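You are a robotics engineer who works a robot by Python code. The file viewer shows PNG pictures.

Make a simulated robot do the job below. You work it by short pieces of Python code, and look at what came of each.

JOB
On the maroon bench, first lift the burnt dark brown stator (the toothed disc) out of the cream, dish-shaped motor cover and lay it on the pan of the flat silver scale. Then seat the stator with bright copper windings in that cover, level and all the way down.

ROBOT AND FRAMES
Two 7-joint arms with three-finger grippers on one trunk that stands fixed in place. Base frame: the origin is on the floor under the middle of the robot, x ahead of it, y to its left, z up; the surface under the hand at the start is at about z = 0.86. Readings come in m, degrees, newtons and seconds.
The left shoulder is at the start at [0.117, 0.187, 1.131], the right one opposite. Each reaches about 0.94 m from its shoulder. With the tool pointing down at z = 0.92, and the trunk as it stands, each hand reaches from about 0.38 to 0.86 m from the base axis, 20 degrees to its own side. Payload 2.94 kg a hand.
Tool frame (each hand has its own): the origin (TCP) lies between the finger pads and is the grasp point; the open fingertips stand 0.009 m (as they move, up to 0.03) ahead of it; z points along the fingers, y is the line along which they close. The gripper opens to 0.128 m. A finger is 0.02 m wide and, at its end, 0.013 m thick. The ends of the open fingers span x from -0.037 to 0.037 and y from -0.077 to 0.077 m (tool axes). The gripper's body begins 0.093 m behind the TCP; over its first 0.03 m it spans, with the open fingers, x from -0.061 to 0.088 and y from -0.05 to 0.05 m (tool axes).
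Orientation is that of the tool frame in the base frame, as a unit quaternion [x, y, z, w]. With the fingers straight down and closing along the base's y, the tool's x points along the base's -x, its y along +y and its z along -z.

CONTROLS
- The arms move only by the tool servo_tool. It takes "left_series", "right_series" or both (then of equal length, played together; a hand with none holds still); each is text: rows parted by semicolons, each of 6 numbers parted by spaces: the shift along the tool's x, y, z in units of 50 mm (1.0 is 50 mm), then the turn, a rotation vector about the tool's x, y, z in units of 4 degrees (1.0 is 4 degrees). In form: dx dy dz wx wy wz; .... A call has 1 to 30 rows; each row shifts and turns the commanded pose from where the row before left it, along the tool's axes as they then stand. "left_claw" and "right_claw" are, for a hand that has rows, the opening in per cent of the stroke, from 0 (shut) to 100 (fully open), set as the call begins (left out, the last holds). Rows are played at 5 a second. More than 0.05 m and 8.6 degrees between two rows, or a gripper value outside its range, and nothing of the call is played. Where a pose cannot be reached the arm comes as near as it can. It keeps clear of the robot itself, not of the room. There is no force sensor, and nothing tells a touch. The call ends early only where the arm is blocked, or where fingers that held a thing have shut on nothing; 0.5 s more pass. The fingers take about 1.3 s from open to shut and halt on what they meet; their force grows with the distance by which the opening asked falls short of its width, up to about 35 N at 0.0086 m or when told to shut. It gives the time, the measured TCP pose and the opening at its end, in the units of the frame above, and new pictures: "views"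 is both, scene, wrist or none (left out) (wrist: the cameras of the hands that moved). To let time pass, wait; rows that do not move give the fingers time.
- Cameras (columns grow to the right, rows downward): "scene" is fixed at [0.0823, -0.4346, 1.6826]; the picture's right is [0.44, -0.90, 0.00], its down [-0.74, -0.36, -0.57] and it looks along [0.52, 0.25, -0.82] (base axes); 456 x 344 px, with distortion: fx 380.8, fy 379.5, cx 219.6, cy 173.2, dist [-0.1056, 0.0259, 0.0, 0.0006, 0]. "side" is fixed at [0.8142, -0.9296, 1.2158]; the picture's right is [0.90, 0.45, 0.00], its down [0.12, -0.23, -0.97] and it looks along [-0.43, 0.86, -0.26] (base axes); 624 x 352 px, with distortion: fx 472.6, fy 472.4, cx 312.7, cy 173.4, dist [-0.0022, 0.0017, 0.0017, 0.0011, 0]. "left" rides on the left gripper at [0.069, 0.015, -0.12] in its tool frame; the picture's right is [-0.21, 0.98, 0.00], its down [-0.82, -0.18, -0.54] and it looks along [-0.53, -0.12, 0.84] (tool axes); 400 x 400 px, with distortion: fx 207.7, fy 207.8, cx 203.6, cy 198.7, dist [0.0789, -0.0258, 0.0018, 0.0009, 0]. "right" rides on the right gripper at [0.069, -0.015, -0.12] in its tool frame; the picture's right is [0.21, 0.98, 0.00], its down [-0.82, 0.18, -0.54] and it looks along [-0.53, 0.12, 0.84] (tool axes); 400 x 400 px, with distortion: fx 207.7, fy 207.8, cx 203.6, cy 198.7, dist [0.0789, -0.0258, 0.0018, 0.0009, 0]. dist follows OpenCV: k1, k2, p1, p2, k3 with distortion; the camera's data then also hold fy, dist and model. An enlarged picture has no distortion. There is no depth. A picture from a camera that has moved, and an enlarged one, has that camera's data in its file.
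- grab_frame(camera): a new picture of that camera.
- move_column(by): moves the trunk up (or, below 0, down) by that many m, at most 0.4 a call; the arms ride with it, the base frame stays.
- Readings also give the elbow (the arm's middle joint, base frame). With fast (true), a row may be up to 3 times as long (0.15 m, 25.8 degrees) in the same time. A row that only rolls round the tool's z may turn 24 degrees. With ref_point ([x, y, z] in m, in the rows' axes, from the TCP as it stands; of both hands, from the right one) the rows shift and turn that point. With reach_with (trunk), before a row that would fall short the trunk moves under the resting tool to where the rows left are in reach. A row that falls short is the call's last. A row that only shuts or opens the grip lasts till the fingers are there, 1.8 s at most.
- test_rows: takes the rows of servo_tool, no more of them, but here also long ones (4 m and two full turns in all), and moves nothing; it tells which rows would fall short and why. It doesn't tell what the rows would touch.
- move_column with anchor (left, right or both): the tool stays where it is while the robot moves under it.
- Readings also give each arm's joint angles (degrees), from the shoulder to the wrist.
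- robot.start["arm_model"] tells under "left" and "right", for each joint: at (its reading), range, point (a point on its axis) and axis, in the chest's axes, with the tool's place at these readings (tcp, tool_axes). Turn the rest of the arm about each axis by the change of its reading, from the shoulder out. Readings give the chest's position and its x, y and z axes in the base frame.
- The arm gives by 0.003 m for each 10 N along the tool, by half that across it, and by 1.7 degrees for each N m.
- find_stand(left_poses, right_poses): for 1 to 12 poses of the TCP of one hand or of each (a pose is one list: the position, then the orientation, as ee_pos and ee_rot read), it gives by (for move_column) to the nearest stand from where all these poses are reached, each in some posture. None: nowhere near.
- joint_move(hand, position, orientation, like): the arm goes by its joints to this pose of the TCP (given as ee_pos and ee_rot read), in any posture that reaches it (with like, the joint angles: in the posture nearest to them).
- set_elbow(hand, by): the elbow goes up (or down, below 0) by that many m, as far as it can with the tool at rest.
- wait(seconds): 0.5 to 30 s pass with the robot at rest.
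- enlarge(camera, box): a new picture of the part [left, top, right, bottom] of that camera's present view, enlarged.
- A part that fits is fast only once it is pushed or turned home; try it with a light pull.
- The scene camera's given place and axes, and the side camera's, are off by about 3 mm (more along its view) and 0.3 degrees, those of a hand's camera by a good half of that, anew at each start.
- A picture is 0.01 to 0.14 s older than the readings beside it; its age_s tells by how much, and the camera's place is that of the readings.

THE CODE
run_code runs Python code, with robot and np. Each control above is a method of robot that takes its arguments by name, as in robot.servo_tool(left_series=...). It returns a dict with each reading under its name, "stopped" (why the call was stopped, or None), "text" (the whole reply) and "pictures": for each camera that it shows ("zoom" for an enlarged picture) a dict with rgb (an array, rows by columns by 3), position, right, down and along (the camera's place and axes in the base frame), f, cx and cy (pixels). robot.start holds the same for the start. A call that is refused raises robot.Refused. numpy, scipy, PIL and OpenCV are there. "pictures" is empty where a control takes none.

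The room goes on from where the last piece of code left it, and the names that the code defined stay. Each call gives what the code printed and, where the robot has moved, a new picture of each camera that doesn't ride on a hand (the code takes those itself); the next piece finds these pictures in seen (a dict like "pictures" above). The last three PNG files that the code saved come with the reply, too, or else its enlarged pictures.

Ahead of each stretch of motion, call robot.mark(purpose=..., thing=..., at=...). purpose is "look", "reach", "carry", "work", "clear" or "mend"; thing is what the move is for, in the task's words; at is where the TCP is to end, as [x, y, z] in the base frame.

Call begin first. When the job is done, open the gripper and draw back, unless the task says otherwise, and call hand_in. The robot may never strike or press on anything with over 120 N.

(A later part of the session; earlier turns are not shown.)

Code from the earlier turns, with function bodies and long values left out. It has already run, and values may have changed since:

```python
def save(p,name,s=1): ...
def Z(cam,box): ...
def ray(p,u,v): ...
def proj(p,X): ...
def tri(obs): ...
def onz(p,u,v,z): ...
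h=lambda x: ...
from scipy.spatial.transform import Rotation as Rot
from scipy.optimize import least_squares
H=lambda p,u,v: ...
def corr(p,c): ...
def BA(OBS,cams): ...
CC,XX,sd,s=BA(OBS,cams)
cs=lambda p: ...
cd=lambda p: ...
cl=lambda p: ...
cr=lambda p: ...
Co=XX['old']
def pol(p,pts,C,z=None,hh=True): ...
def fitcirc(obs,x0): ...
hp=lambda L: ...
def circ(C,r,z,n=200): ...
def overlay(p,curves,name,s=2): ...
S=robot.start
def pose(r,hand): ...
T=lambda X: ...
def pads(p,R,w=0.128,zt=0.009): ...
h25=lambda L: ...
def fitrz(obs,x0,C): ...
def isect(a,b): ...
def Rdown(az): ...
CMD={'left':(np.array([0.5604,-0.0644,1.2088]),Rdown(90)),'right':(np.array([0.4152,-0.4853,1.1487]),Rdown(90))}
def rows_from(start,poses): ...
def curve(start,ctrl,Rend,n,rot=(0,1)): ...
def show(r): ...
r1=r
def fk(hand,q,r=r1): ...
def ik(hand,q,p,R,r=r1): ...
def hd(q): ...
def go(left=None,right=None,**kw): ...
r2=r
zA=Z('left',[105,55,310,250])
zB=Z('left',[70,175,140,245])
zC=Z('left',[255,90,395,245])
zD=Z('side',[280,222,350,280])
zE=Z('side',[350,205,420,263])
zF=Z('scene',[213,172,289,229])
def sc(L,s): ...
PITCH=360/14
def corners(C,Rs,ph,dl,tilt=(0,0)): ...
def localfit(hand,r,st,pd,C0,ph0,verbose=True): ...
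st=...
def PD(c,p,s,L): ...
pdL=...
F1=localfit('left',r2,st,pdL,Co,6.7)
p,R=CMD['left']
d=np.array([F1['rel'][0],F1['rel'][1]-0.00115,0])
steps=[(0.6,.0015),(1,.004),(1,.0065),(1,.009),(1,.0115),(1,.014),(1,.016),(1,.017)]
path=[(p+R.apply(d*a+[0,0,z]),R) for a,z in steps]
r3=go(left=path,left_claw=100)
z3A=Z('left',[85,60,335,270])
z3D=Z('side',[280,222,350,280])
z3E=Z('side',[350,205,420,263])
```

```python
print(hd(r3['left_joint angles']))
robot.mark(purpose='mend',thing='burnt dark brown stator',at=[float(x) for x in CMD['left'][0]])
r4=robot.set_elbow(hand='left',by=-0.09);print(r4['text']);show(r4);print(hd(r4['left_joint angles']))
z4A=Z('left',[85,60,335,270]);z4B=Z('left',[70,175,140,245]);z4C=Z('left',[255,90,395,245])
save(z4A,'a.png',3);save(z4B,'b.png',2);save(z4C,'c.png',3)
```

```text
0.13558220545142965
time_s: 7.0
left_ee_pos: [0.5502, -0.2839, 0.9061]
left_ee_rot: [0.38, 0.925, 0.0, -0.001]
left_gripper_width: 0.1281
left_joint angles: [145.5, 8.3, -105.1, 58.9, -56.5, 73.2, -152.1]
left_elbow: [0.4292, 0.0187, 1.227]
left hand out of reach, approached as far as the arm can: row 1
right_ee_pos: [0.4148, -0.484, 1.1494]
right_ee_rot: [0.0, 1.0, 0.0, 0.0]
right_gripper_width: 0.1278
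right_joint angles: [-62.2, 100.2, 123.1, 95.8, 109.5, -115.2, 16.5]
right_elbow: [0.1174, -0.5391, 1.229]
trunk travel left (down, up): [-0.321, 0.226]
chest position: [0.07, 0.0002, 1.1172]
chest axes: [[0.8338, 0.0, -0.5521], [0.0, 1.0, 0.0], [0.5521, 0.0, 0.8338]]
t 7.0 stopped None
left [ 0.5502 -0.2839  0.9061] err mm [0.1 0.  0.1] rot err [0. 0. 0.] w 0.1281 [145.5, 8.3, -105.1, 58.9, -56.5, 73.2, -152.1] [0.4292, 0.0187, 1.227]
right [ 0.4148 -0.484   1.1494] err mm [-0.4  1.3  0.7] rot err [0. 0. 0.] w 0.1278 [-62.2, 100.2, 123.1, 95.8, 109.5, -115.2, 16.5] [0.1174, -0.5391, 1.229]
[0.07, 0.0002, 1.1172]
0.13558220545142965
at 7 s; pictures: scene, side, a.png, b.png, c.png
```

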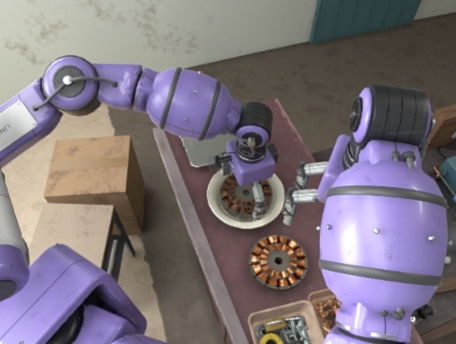

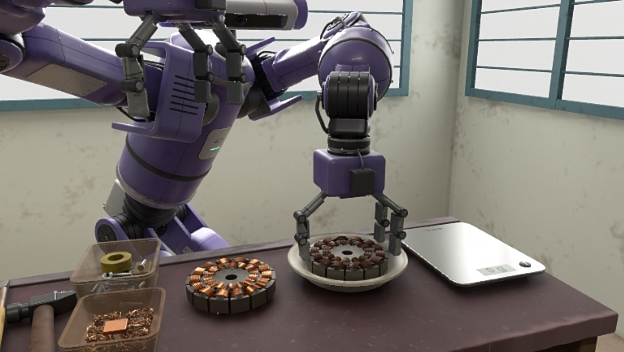

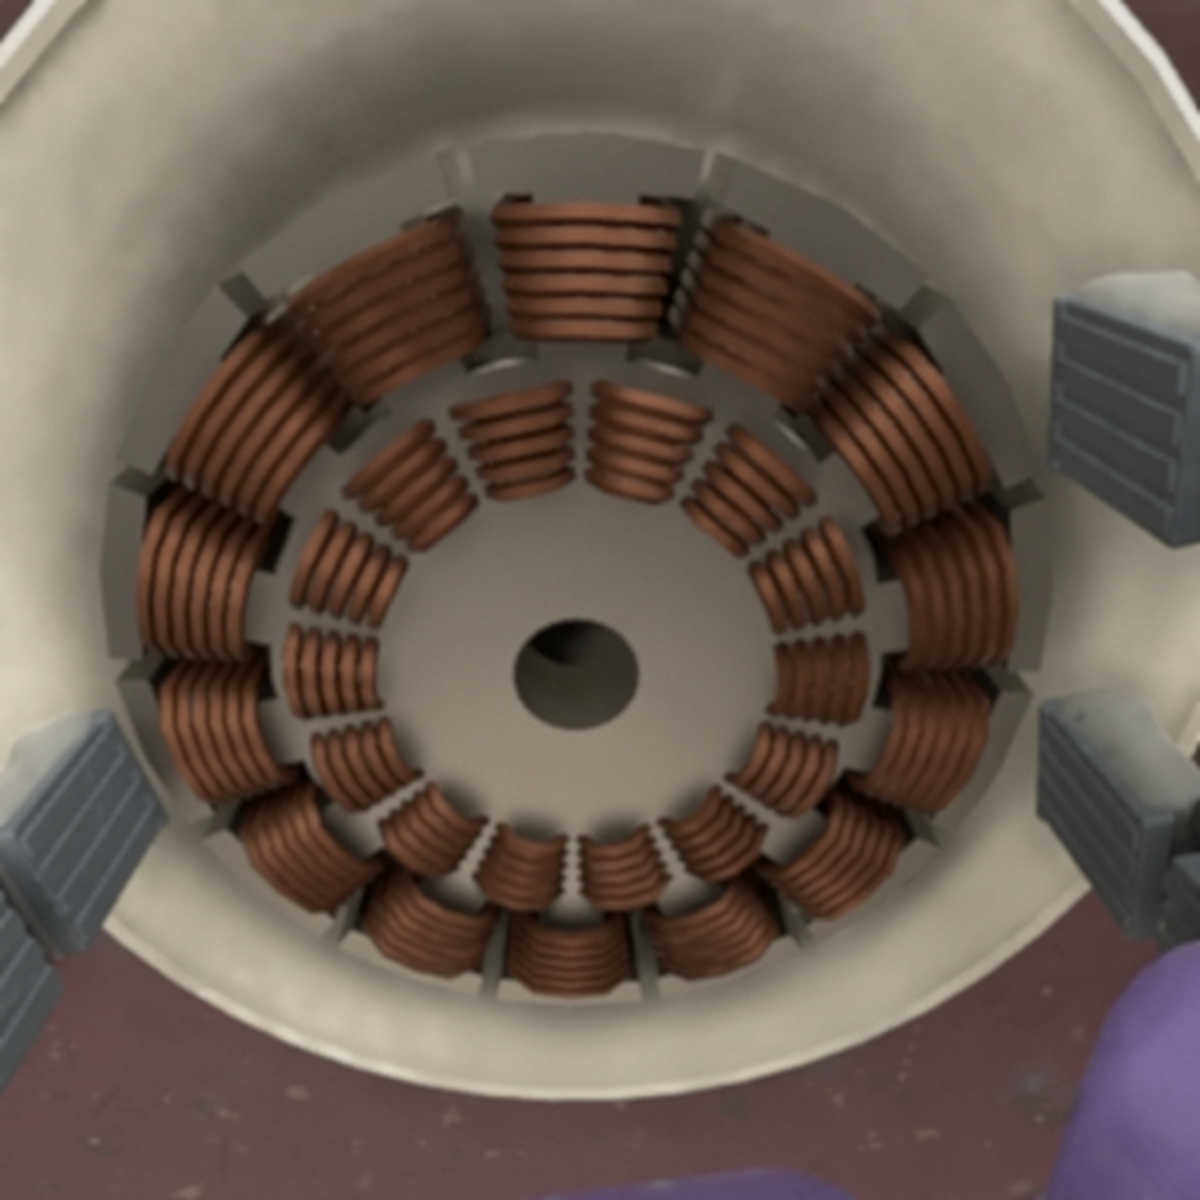

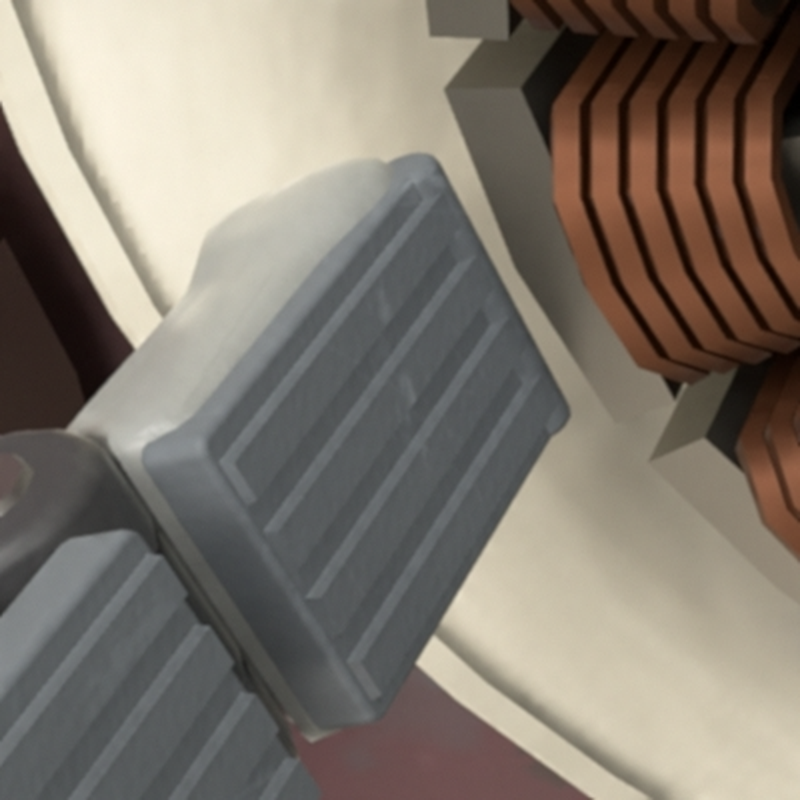

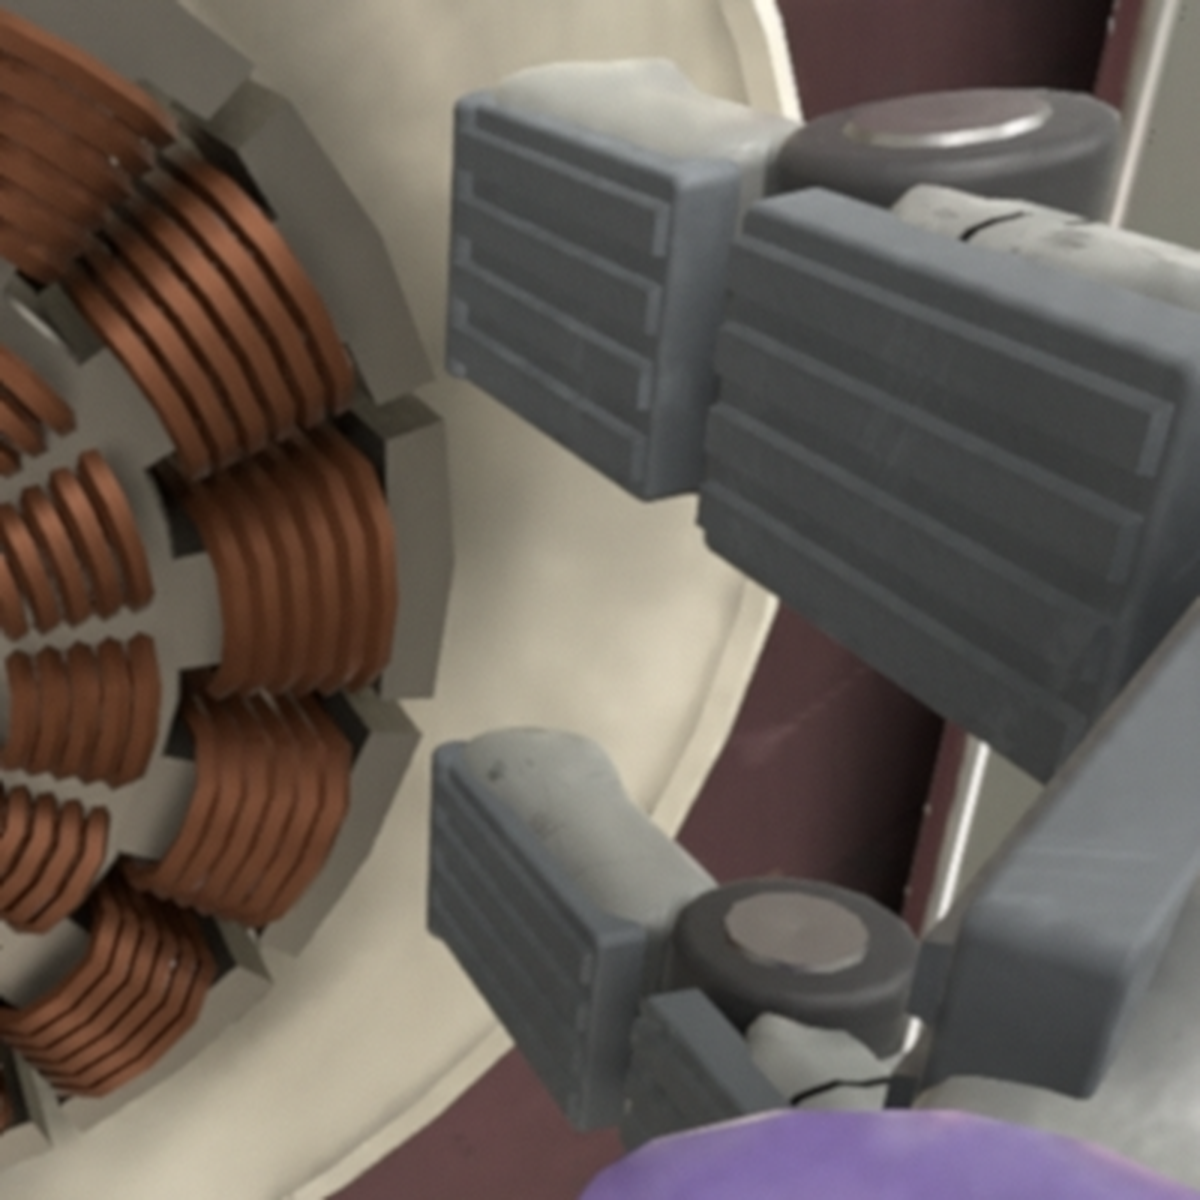

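```python
def raise_elbow(q,p,R,dz):
    q=np.array(q,float);z0=fk('left',q)[0][3,2]
    while fk('left',q)[0][3,2]<z0+dz:
        pts,Q,ax=fk('left',q);J=np.array([np.r_[np.cross(ax[i],pts[-1]-pts[i]),ax[i]] for i in range(7)]).T
        n=np.linalg.svd(J)[2][-1];n*=np.sign(n[0]);q=ik('left',q+n*.5,p,R)
    return q
p,R=CMD['left']
Psc=np.array([.699,-.134,.905])
for dz in(0,.015,.03):
    q=raise_elbow(r4['left_joint angles'],p,R,dz);print(dz,np.round(q,1),hd(q))
    for P,az in[(p-[0,0,.01],45.3),(p+[0,0,.03],45.3),((p+Psc)/2+[0,0,.04],52),(Psc+[0,0,.03],60),(Psc,60),(Psc+[0,0,.08],60),(np.array([.65,.05,1.05]),75)]:
        q=ik('left',q,P,Rdown(az));print('   ',P,np.round(q,1),round(hd(q),3))
```

```text
0 [ 145.5    8.3 -105.1   58.9  -56.5   73.2 -152.1] 0.13558220545142965
    [ 0.5501 -0.2839  0.896 ] [ 144.8    8.  -105.5   58.9  -56.9   72.4 -152. ] 0.138
    [ 0.5501 -0.2839  0.936 ] [ 147.7    9.1 -103.7   58.3  -55.3   75.7 -152.7] 0.128
    [ 0.6245 -0.2089  0.9455] [ 145.3   17.2 -106.    56.5  -55.5   77.4 -156.1] 0.131
    [ 0.699 -0.134  0.935] [ 140.7   21.1 -108.3   47.3  -55.8   79.5 -160.9] 0.144
    [ 0.699 -0.134  0.905] [ 138.6   20.6 -109.1   48.1  -56.7   76.9 -160.4] 0.151
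    [ 0.699 -0.134  0.985] [ 144.    21.2 -107.1   44.6  -54.4   84.4 -162.3] 0.134
    [0.65 0.05 1.05] [ 154.3   53.3 -111.6   80.9  -55.4   81.5 -145.5] 0.129
0.015 [ 149.     7.  -111.5   58.6  -48.8   70.  -154.9] 0.12614820620548606
    [ 0.5501 -0.2839  0.896 ] [ 148.3    6.7 -112.    58.9  -49.2   69.  -154.6] 0.129
    [ 0.5501 -0.2839  0.936 ] [ 151.2    8.  -110.3   58.3  -47.8   72.5 -155.4] 0.118
    [ 0.6245 -0.2089  0.9455] [ 148.5   15.9 -113.1   56.4  -48.1   74.3 -158.6] 0.123
    [ 0.699 -0.134  0.935] [ 143.4   19.9 -115.7   47.3  -48.3   76.9 -162.9] 0.138
    [ 0.699 -0.134  0.905] [ 141.3   19.4 -116.4   48.   -49.1   74.3 -162.5] 0.145
    [ 0.699 -0.134  0.985] [ 146.6   20.2 -114.5   44.5  -47.    81.9 -164.3] 0.128
    [0.65 0.05 1.05] [ 159.4   51.  -120.8   80.8  -49.1   77.3 -148.9] 0.116
0.03 [ 152.7    5.2 -118.6   58.5  -39.9   66.8 -158.4] 0.115948263683265
    [ 0.5501 -0.2839  0.896 ] [ 152.     4.9 -119.1   58.8  -40.3   65.8 -158.2] 0.119
    [ 0.5501 -0.2839  0.936 ] [ 154.8    6.3 -117.5   58.1  -39.    69.4 -158.9] 0.107
    [ 0.6245 -0.2089  0.9455] [ 151.9   14.1 -120.8   56.3  -39.5   71.3 -161.9] 0.114
    [ 0.699 -0.134  0.935] [ 146.2   18.2 -123.8   47.2  -39.8   74.4 -165.7] 0.131
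    [ 0.699 -0.134  0.905] [ 144.1   17.7 -124.5   47.9  -40.5   71.7 -165.2] 0.138
    [ 0.699 -0.134  0.985] [ 149.2   18.6 -122.8   44.4  -38.6   79.6 -166.8] 0.121
    [0.65 0.05 1.05] [ 164.5   47.7 -130.6   80.6  -41.4   72.9 -153.4] 0.1
at 7 s; pictures: none, as the robot has not moved
```

```python
head=np.array([0.19,-0.02,1.305])+np.linspace(-.14,.14,15)[:,None]*np.array([.545,.838,-.1])
print('now',hd(r4['left_joint angles']),'r1',hd(r1['left_joint angles']),'r2',hd(r2['left_joint angles']),'start',hd(S['left_joint angles']))
for dz in(.02,.03,.035):
  for az2 in(60,90,120):
    q=raise_elbow(r4['left_joint angles'],p,R,dz)
    g=p-[0,0,.01];q=ik('left',q,g,R)
    pa=curve((g,R),[g+[0,0,.06],g+[0,0,.05],Psc+[0,0,.05],Psc],Rdown(az2),20,(.2,.9));J=[];Hh=[]
    for P,Q in pa: q=ik('left',q,P,Q);J.append(q[0]);Hh.append(hd(q))
    print(dz,az2,np.round(q,1),round(max(J),1),round(min(Hh),3))
save(Z('side',[190,0,380,135]),'a.png',2)
```

```text
now 0.11039851046286682 r1 0.10681301466219471 r2 0.10763491380176866 start 0.1288488985971752
0.02 60 [ 142.2   18.9 -118.8   47.9  -46.5   73.4 -163.3] 151.9 0.086
0.02 90 [ 143.9   17.9 -123.6   47.9  -41.4   71.9 -134.9] 152.0 0.086
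0.02 120 [ 145.5   16.6 -128.6   47.8  -35.9   70.5 -106.9] 152.1 0.085
0.03 60 [ 144.1   17.7 -124.4   47.9  -40.5   71.7 -165.2] 154.4 0.079
0.03 90 [ 145.8   16.3 -129.5   47.8  -34.9   70.2 -137.2] 154.5 0.078
0.03 120 [ 147.4   14.8 -134.9   47.7  -28.8   68.9 -109.5] 154.6 0.077
0.035 60 [ 145.2   16.8 -127.8   47.8  -36.8   70.7 -166.5] 155.8 0.075
0.035 90 [ 146.9   15.3 -133.1   47.7  -30.9   69.3 -138.7] 155.9 0.074
0.035 120 [ 148.4   13.6 -138.6   47.6  -24.5   68.2 -111.1] 156.1 0.073
at 7 s; pictures: a.png
```

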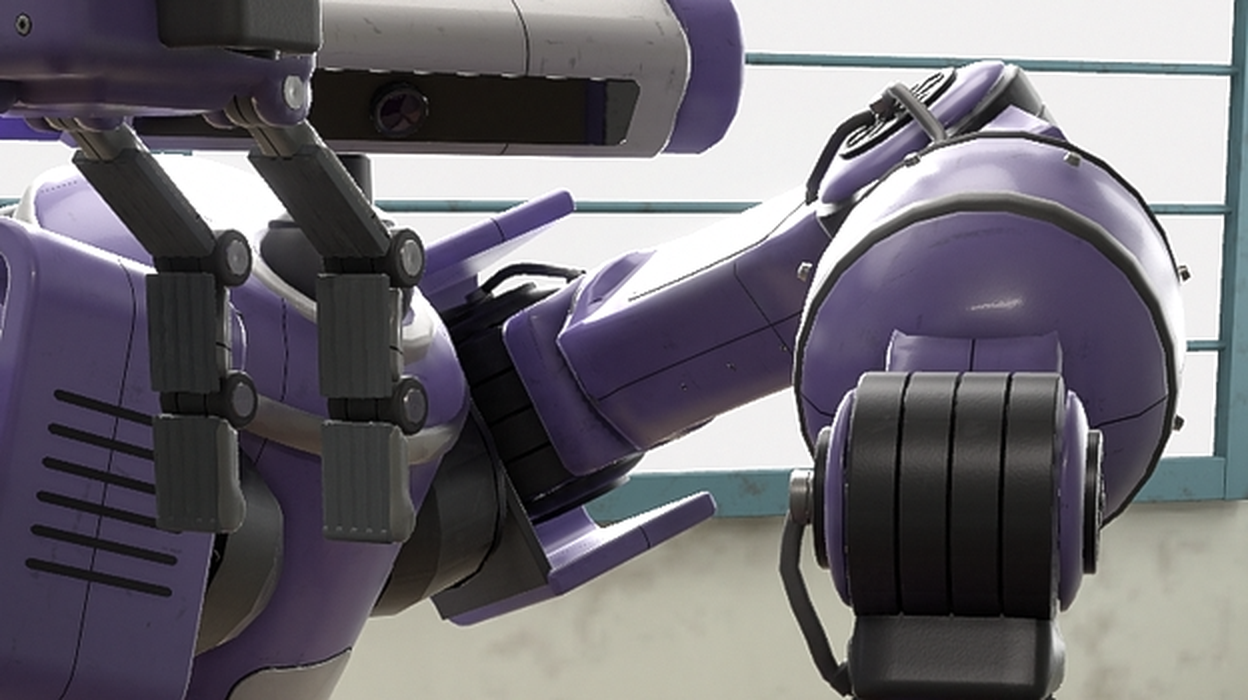

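```python
robot.mark(purpose='mend',thing='burnt dark brown stator',at=[float(x) for x in CMD['left'][0]])
r5=robot.set_elbow(hand='left',by=0.012);print(r5['text']);show(r5);print(hd(r5['left_joint angles']))
z5B=Z('left',[70,175,140,245]);z5C=Z('left',[255,90,395,245]);z5E=Z('side',[350,205,420,263]);z5D=Z('side',[280,222,350,280]);z5A=Z('left',[85,60,335,270])
save(z5E,'a.png',2);save(z5B,'b.png',2);save(z5C,'c.png',3)
```

```text
time_s: 7.7
left_ee_pos: [0.5502, -0.284, 0.906]
left_ee_rot: [0.38, 0.925, 0.0, 0.0]
left_gripper_width: 0.1281
left_joint angles: [147.2, 7.7, -108.2, 58.8, -52.8, 71.5, -153.4]
left_elbow: [0.4231, 0.0153, 1.2322]
right_ee_pos: [0.4148, -0.4841, 1.1491]
right_ee_rot: [0.0, 1.0, 0.0, 0.0]
right_gripper_width: 0.1278
right_joint angles: [-62.2, 100.2, 123.1, 95.8, 109.5, -115.1, 16.5]
right_elbow: [0.1174, -0.5391, 1.229]
trunk travel left (down, up): [-0.321, 0.226]
chest position: [0.07, 0.0001, 1.1172]
chest axes: [[0.8338, 0.0001, -0.552], [0.0, 1.0, 0.0001], [0.552, 0.0, 0.8338]]
t 7.7 stopped None
left [ 0.5502 -0.284   0.906 ] err mm [ 0.1 -0.1  0. ] rot err [-0.0435 -0.106   0.    ] w 0.1281 [147.2, 7.7, -108.2, 58.8, -52.8, 71.5, -153.4] [0.4231, 0.0153, 1.2322]
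right [ 0.4148 -0.4841  1.1491] err mm [-0.4  1.2  0.4] rot err [0. 0. 0.] w 0.1278 [-62.2, 100.2, 123.1, 95.8, 109.5, -115.1, 16.5] [0.1174, -0.5391, 1.229]
[0.07, 0.0001, 1.1172]
0.10530949957991226
at 8 s; pictures: scene, side, a.png, b.png, c.png
```

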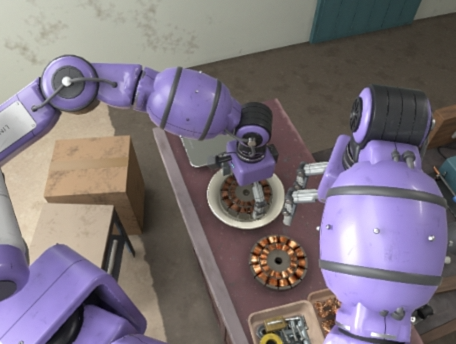

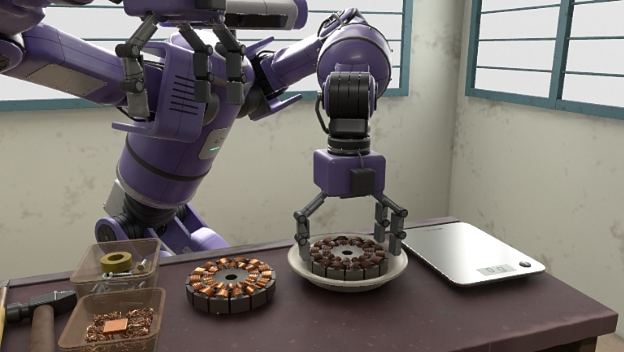

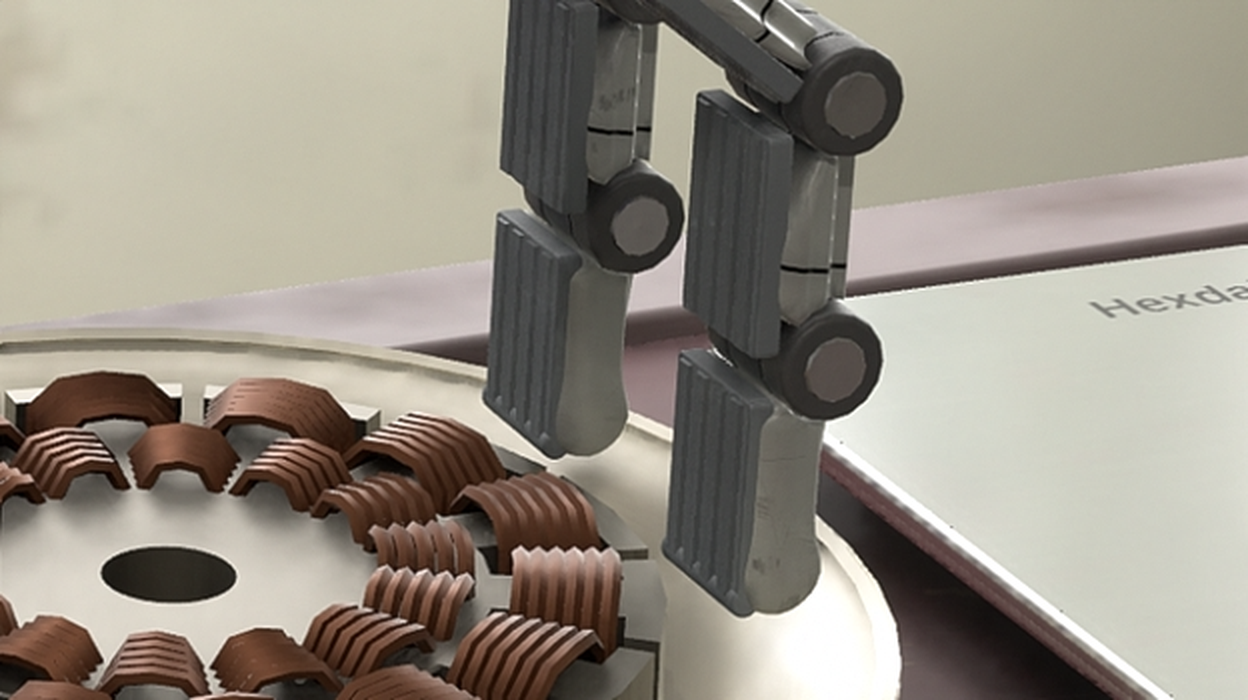

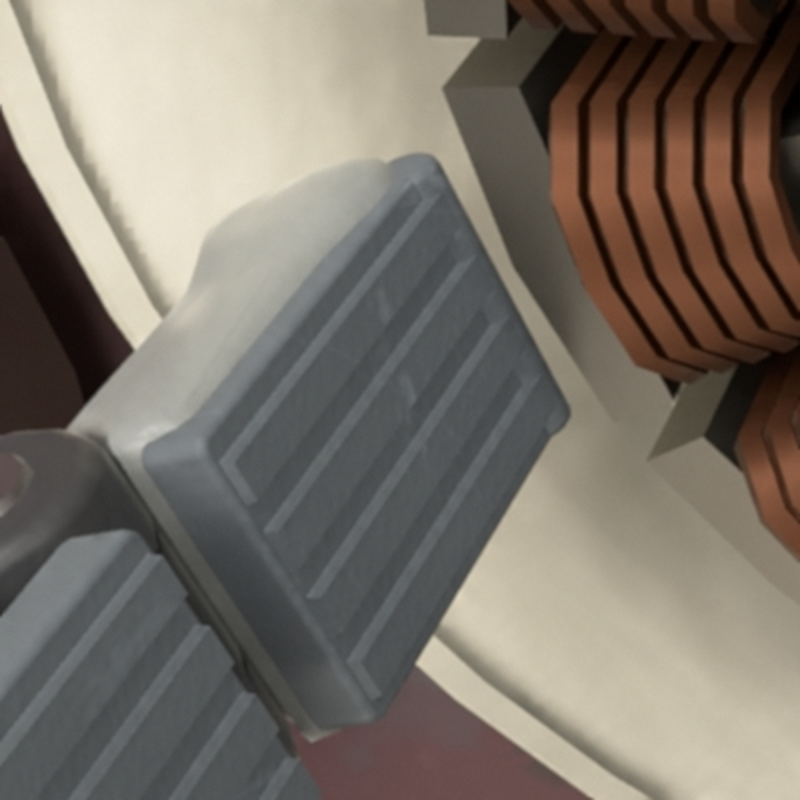

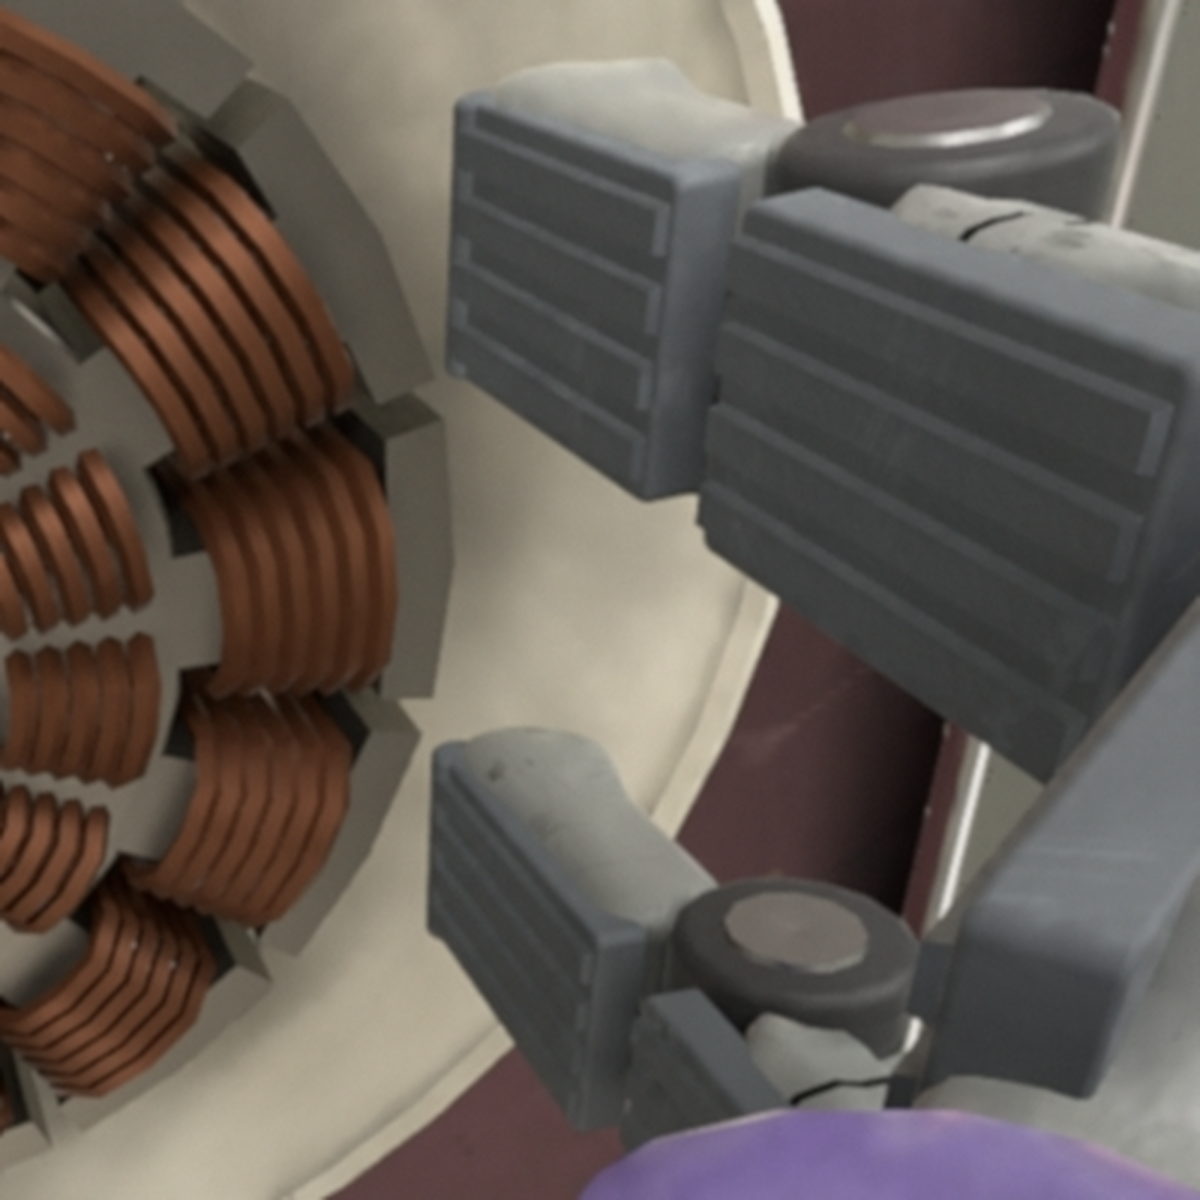

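```python
def cam_in_tool(hand,r,pic,F):
    p0,R0=pose(r,hand);RR=Rot.from_rotvec(F['dr'])*R0;q=corr(pic,F['ch'])
    return dict(position=RR.inv().apply(q['position']-p0-F['dp']),**{k:RR.inv().apply(q[k]) for k in('right','down','along')})
CT={'left':cam_in_tool('left',r2,zA,F1)};print(CT)
def tp(hand,p): q=dict(p);q.update(CT[hand]);return q
def fit_in_tool(hand,obs,C0,ph0,tilt=False):
    x=np.r_[C0,ph0/100,0,0]
    M=lambda x:corners(x[:3],.0651,x[3]*100,1.52,x[4:6])
    for it in range(3):
        idx=[[int(np.argmin(np.linalg.norm(proj(tp(hand,p),M(x))-pt,axis=1))) for pt in pts] for p,pts in obs]
        def res(x): return np.concatenate([((proj(tp(hand,p),M(x)[ii])-pts)/(p['f']/600)).ravel() for (p,pts),ii in zip(obs,idx)]+[x[4:6]/(1 if tilt else .001)])
        s=least_squares(res,x,x_scale=.001,loss='soft_l1');x=s.x
    print('stator in tool mm',x[:3]*1000,'ph',x[3]*100,'tilt',np.degrees(x[4:6]),'rms',np.sqrt(np.mean(s.fun**2)));return x
x=fit_in_tool('left',[(z5B,sc([(443,88),(428,36),(613,420),(648,459)],2)),(z5C,sc([(254,65),(288,96),(434,378),(442,420),(433,697),(420,737),(296,956),(272,983)],3))],[0,0,.01],0)
fit_in_tool('left',[(p_,pts) for c,p_,pts,_ in st[1:3]],[0,0.002,.017],0)
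```

```text
{'left': {'position': array([ 0.0665,  0.0148, -0.1181]), 'right': array([-0.2129,  0.977 , -0.0003]), 'down': array([-0.8232, -0.1795, -0.5387]), 'along': array([-0.5263, -0.1144,  0.8426])}}
stator in tool mm [0.4304 0.9797 9.4956] ph 0.36853141665680883 tilt [0.0009 0.0076] rms 0.5330980554044054
stator in tool mm [ 0.7535  2.0631 17.1375] ph 0.27039130134712197 tilt [0.0015 0.0069] rms 0.4895871591336112
at 8 s; pictures: none, as the robot has not moved
```

```python
p,R=CMD['left']
d=np.array([.0004,-.0005,0])
path=[(p+R.apply(d*a+[0,0,z]),R) for a,z in [(1,.0003),(1,.0015),(1,.0035),(1,.006),(1,.008),(1,.0095)]]
robot.mark(purpose='reach',thing='burnt dark brown stator',at=[float(x) for x in path[-1][0]])
r6=go(left=path,left_claw=100)
z6A=Z('left',[85,60,335,280]);z6D=Z('side',[280,222,350,280]);z6E=Z('side',[350,205,420,263])
save(z6A,'a.png',3);save(z6D,'b.png',2);save(z6E,'c.png',2)
```

```text
t 9.2 stopped None
left [ 0.5509 -0.285   0.9011] err mm [ 1.4535 -1.0328  4.5989] rot err [ 0.4428 -0.4296  0.1489] w 0.1281 [147.0, 7.2, -108.4, 58.5, -53.4, 71.5, -153.0] [0.4236, 0.0149, 1.2303]
right [ 0.4151 -0.4849  1.1486] err mm [-0.1  0.4 -0.1] rot err [0. 0. 0.] w 0.1278 [-62.2, 100.2, 123.0, 95.8, 109.5, -115.1, 16.5] [0.1174, -0.5391, 1.229]
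[0.0687, 0.0002, 1.1173]
at 9 s; pictures: scene, side, a.png, b.png, c.png
```

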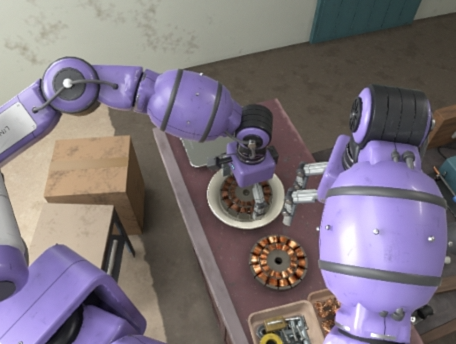

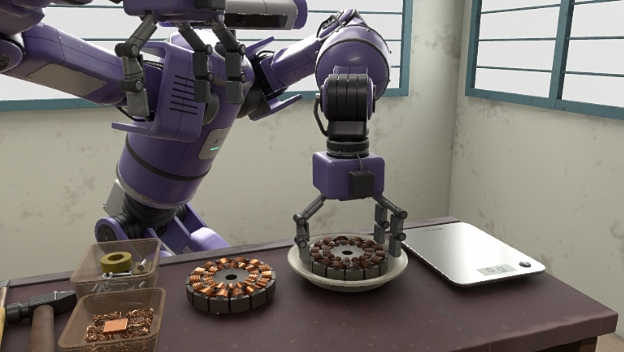

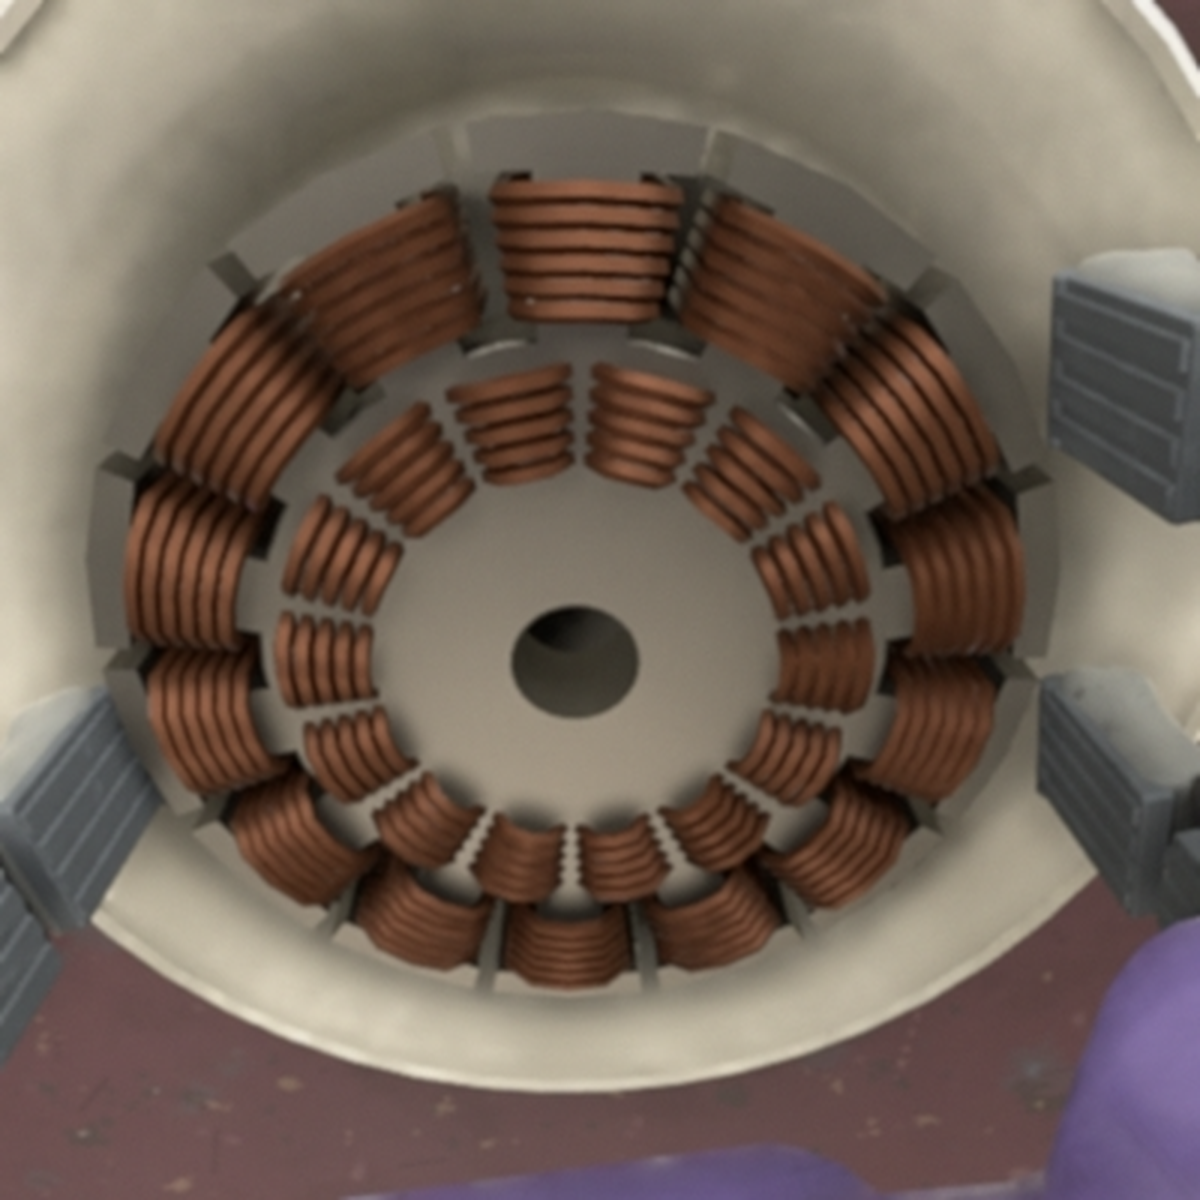

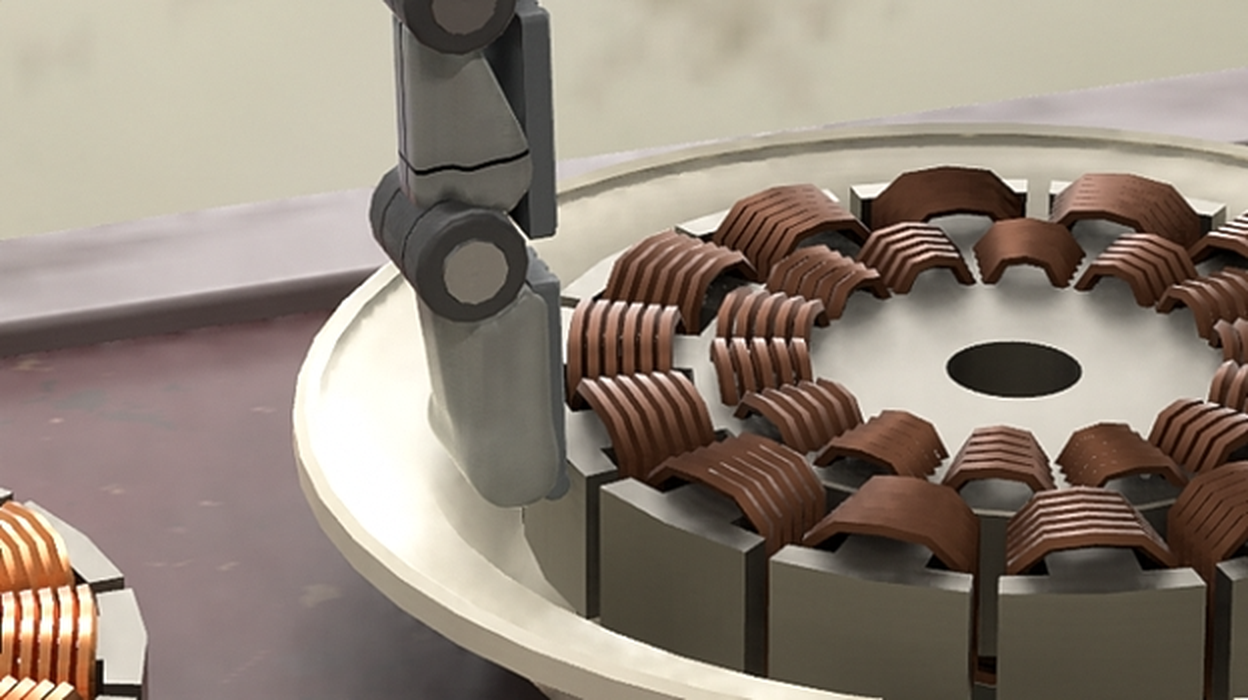

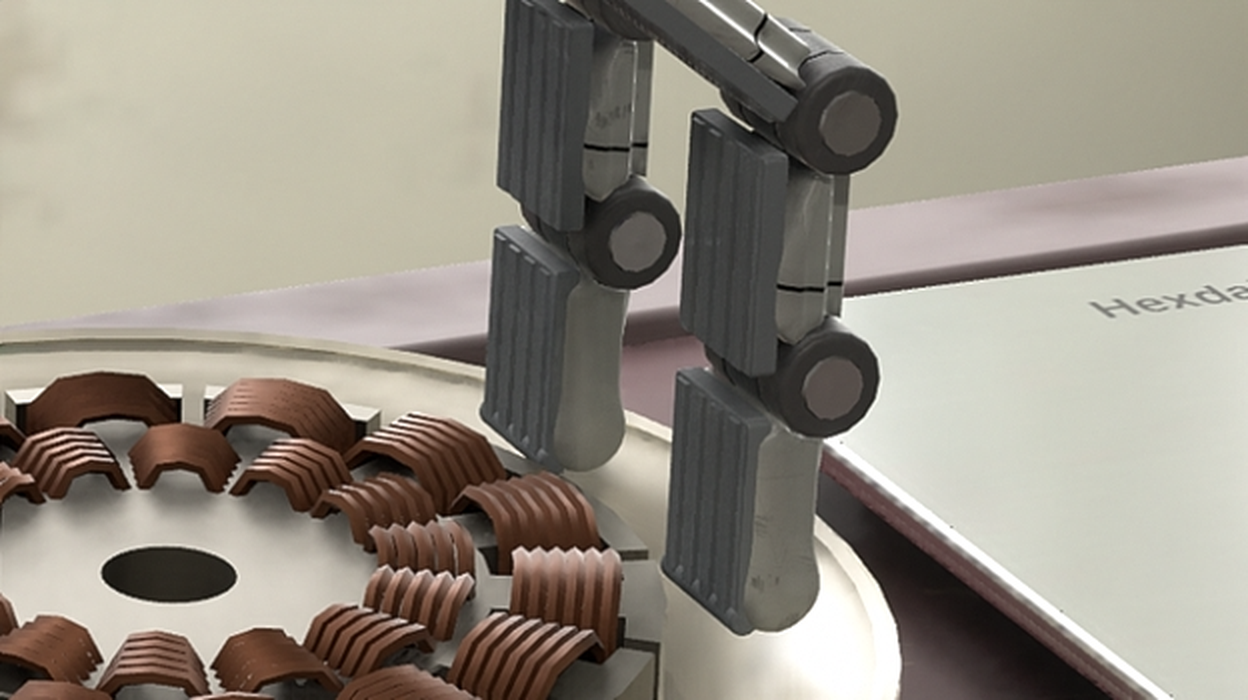

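```python
x6=fit_in_tool('left',[(z6A,sc([(464,122),(707,129),(733,134),(936,259),(953,277),(1050,462),(1054,482),(1047,657),(1036,680),(952,818),(940,836),(195,826),(182,810),(104,671),(96,646),(100,465),(104,443),(208,263),(227,248),(432,131)],3))],[0,0,.006],0,True)
z6B=Z('left',[70,165,140,235]);z6C=Z('left',[280,85,355,160]);z6G=Z('left',[275,160,345,230])
save(z6B,'a.png',2);save(z6C,'b.png',2);save(z6G,'c.png',2)
```

```text
stator in tool mm [0.3651 0.7301 6.7372] ph 0.46383165585344954 tilt [0.0857 0.6775] rms 1.3559654239083387
at 9 s; pictures: a.png, b.png, c.png
```

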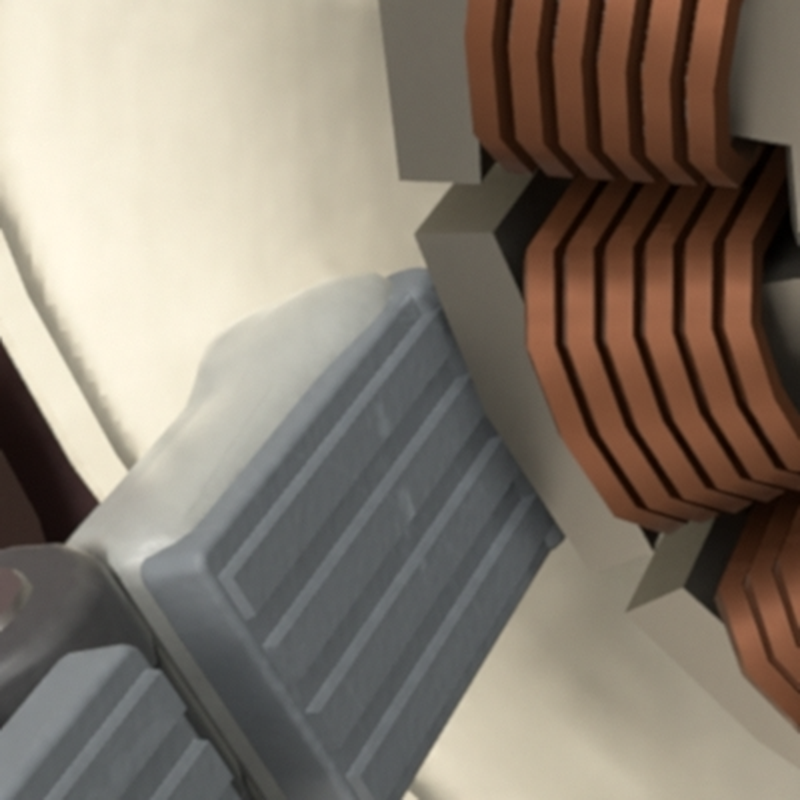

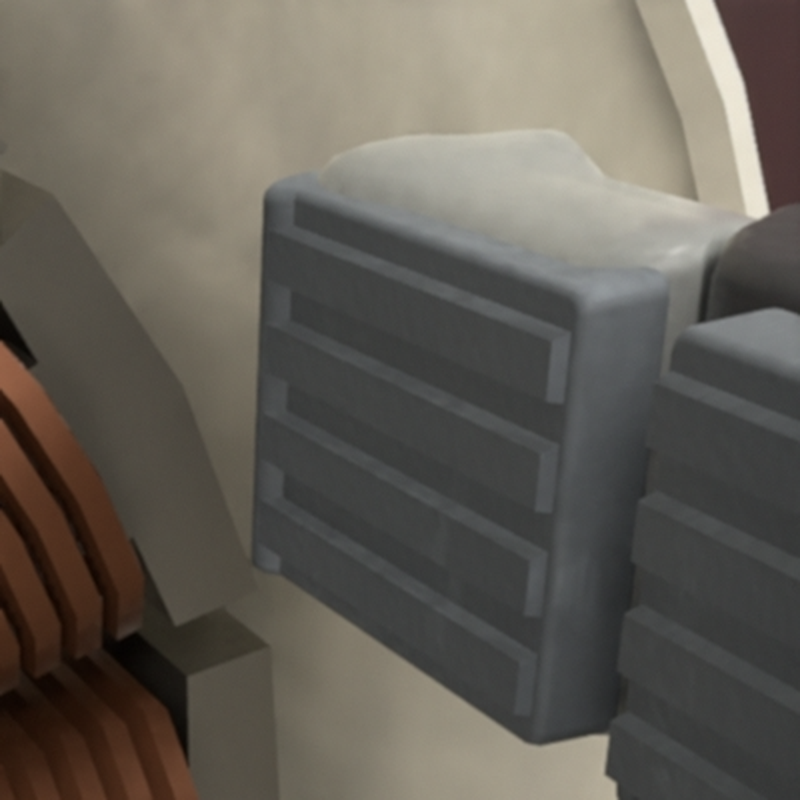

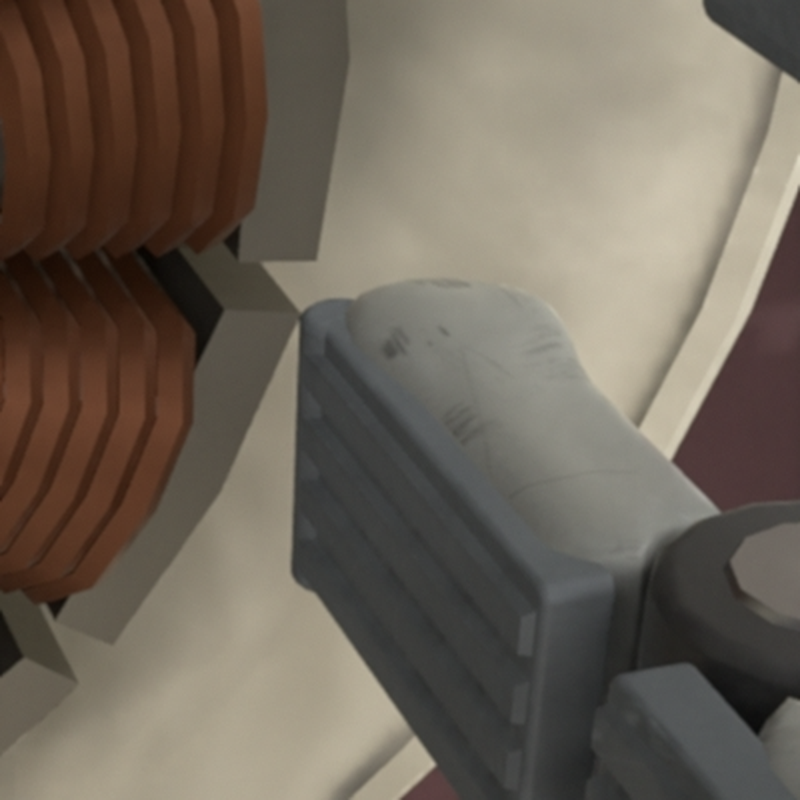

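```python
x6=fit_in_tool('left',[(z6B,sc([(399,180),(416,234),(593,574),(626,610)],2)),(z6C,sc([(52,193),(254,592),(271,648)],2)),(z6G,sc([(317,260),(299,313),(113,644),(77,682)],2))],[0,0.001,.006],0,True)
for r in(r5,r6):
    pts,Q,_=fk('left',r['left_joint angles'],r);print(pts[-1],np.degrees((CMD['left'][1].inv()*Q).as_rotvec()))
z6H=Z('side',[375,228,420,268]);z6F=Z('scene',[203,162,279,219])
save(z6H,'a.png',2);save(z6F,'b.png',2)
```

```text
stator in tool mm [0.4166 0.8609 5.8447] ph 0.3963339990124864 tilt [0.4172 0.4224] rms 0.3547964681050292
[ 0.5511 -0.2841  0.9048] [-0.0168 -0.0362  0.0331]
[ 0.5506 -0.2846  0.9016] [-0.6898 -0.1158 -0.064 ]
at 9 s; pictures: a.png, b.png
```

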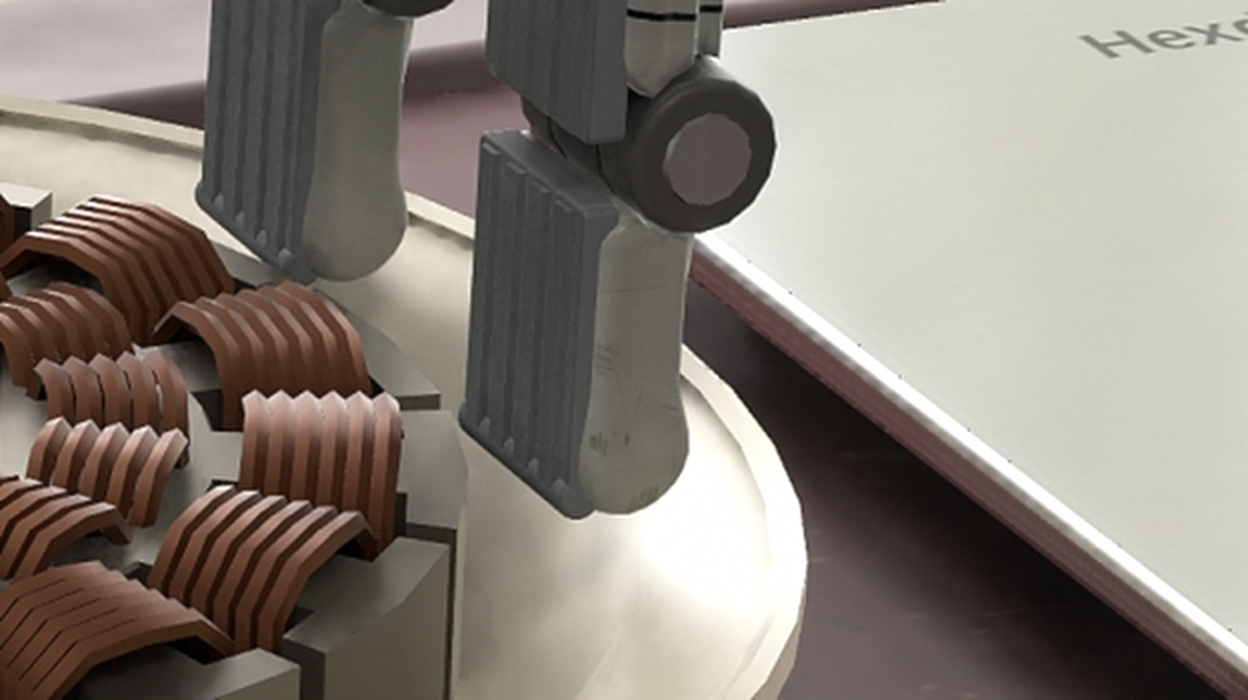

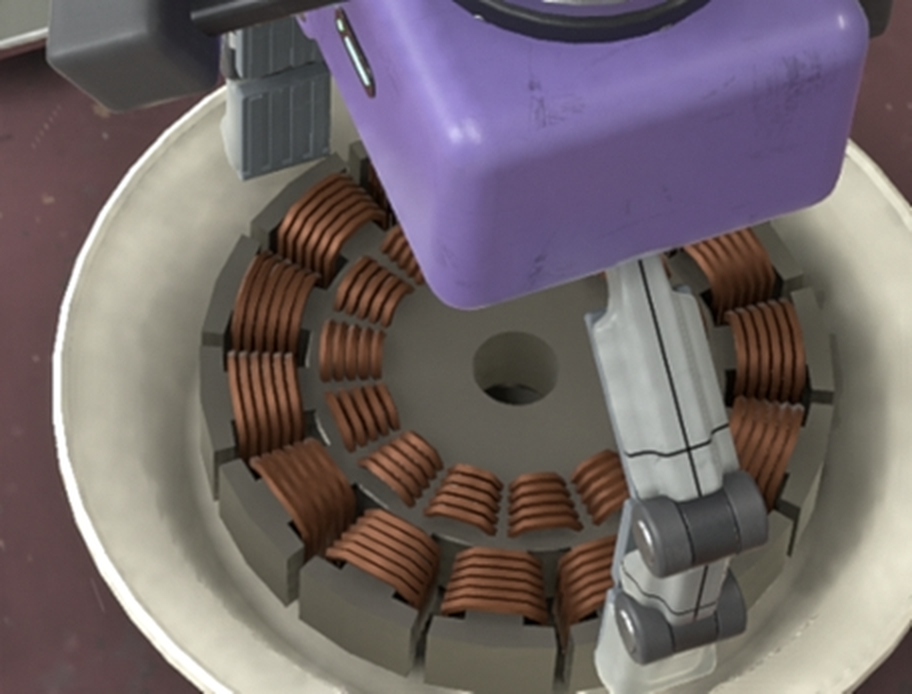

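```python
p,R=CMD['left']
path=[(p+R.apply([0,0,z]),R) for z in(.0013,.0027,.004)]
robot.mark(purpose='reach',thing='burnt dark brown stator',at=[float(x) for x in path[-1][0]])
r7=go(left=path,left_claw=100)
z7B=Z('left',[70,165,140,235]);z7C=Z('left',[255,90,395,245]);z7H=Z('side',[375,228,420,268])
save(z7B,'a.png',2);save(z7C,'b.png',3);save(z7H,'c.png',2)
```

```text
t 10.0 stopped None
left [ 0.5515 -0.2844  0.8997] err mm [ 2.0609 -0.4358  7.1989] rot err [ 0.6735 -0.772   0.1485] w 0.1281 [146.9, 7.0, -108.5, 58.4, -53.6, 71.6, -152.8] [0.4237, 0.0124, 1.228]
right [ 0.415  -0.4846  1.1487] err mm [-0.2  0.7  0. ] rot err [ 0.     -0.1146  0.    ] w 0.1278 [-62.2, 100.2, 123.0, 95.8, 109.5, -115.1, 16.5] [0.1174, -0.5391, 1.229]
[0.0686, 0.0005, 1.1173]
at 10 s; pictures: scene, side, a.png, b.png, c.png
```

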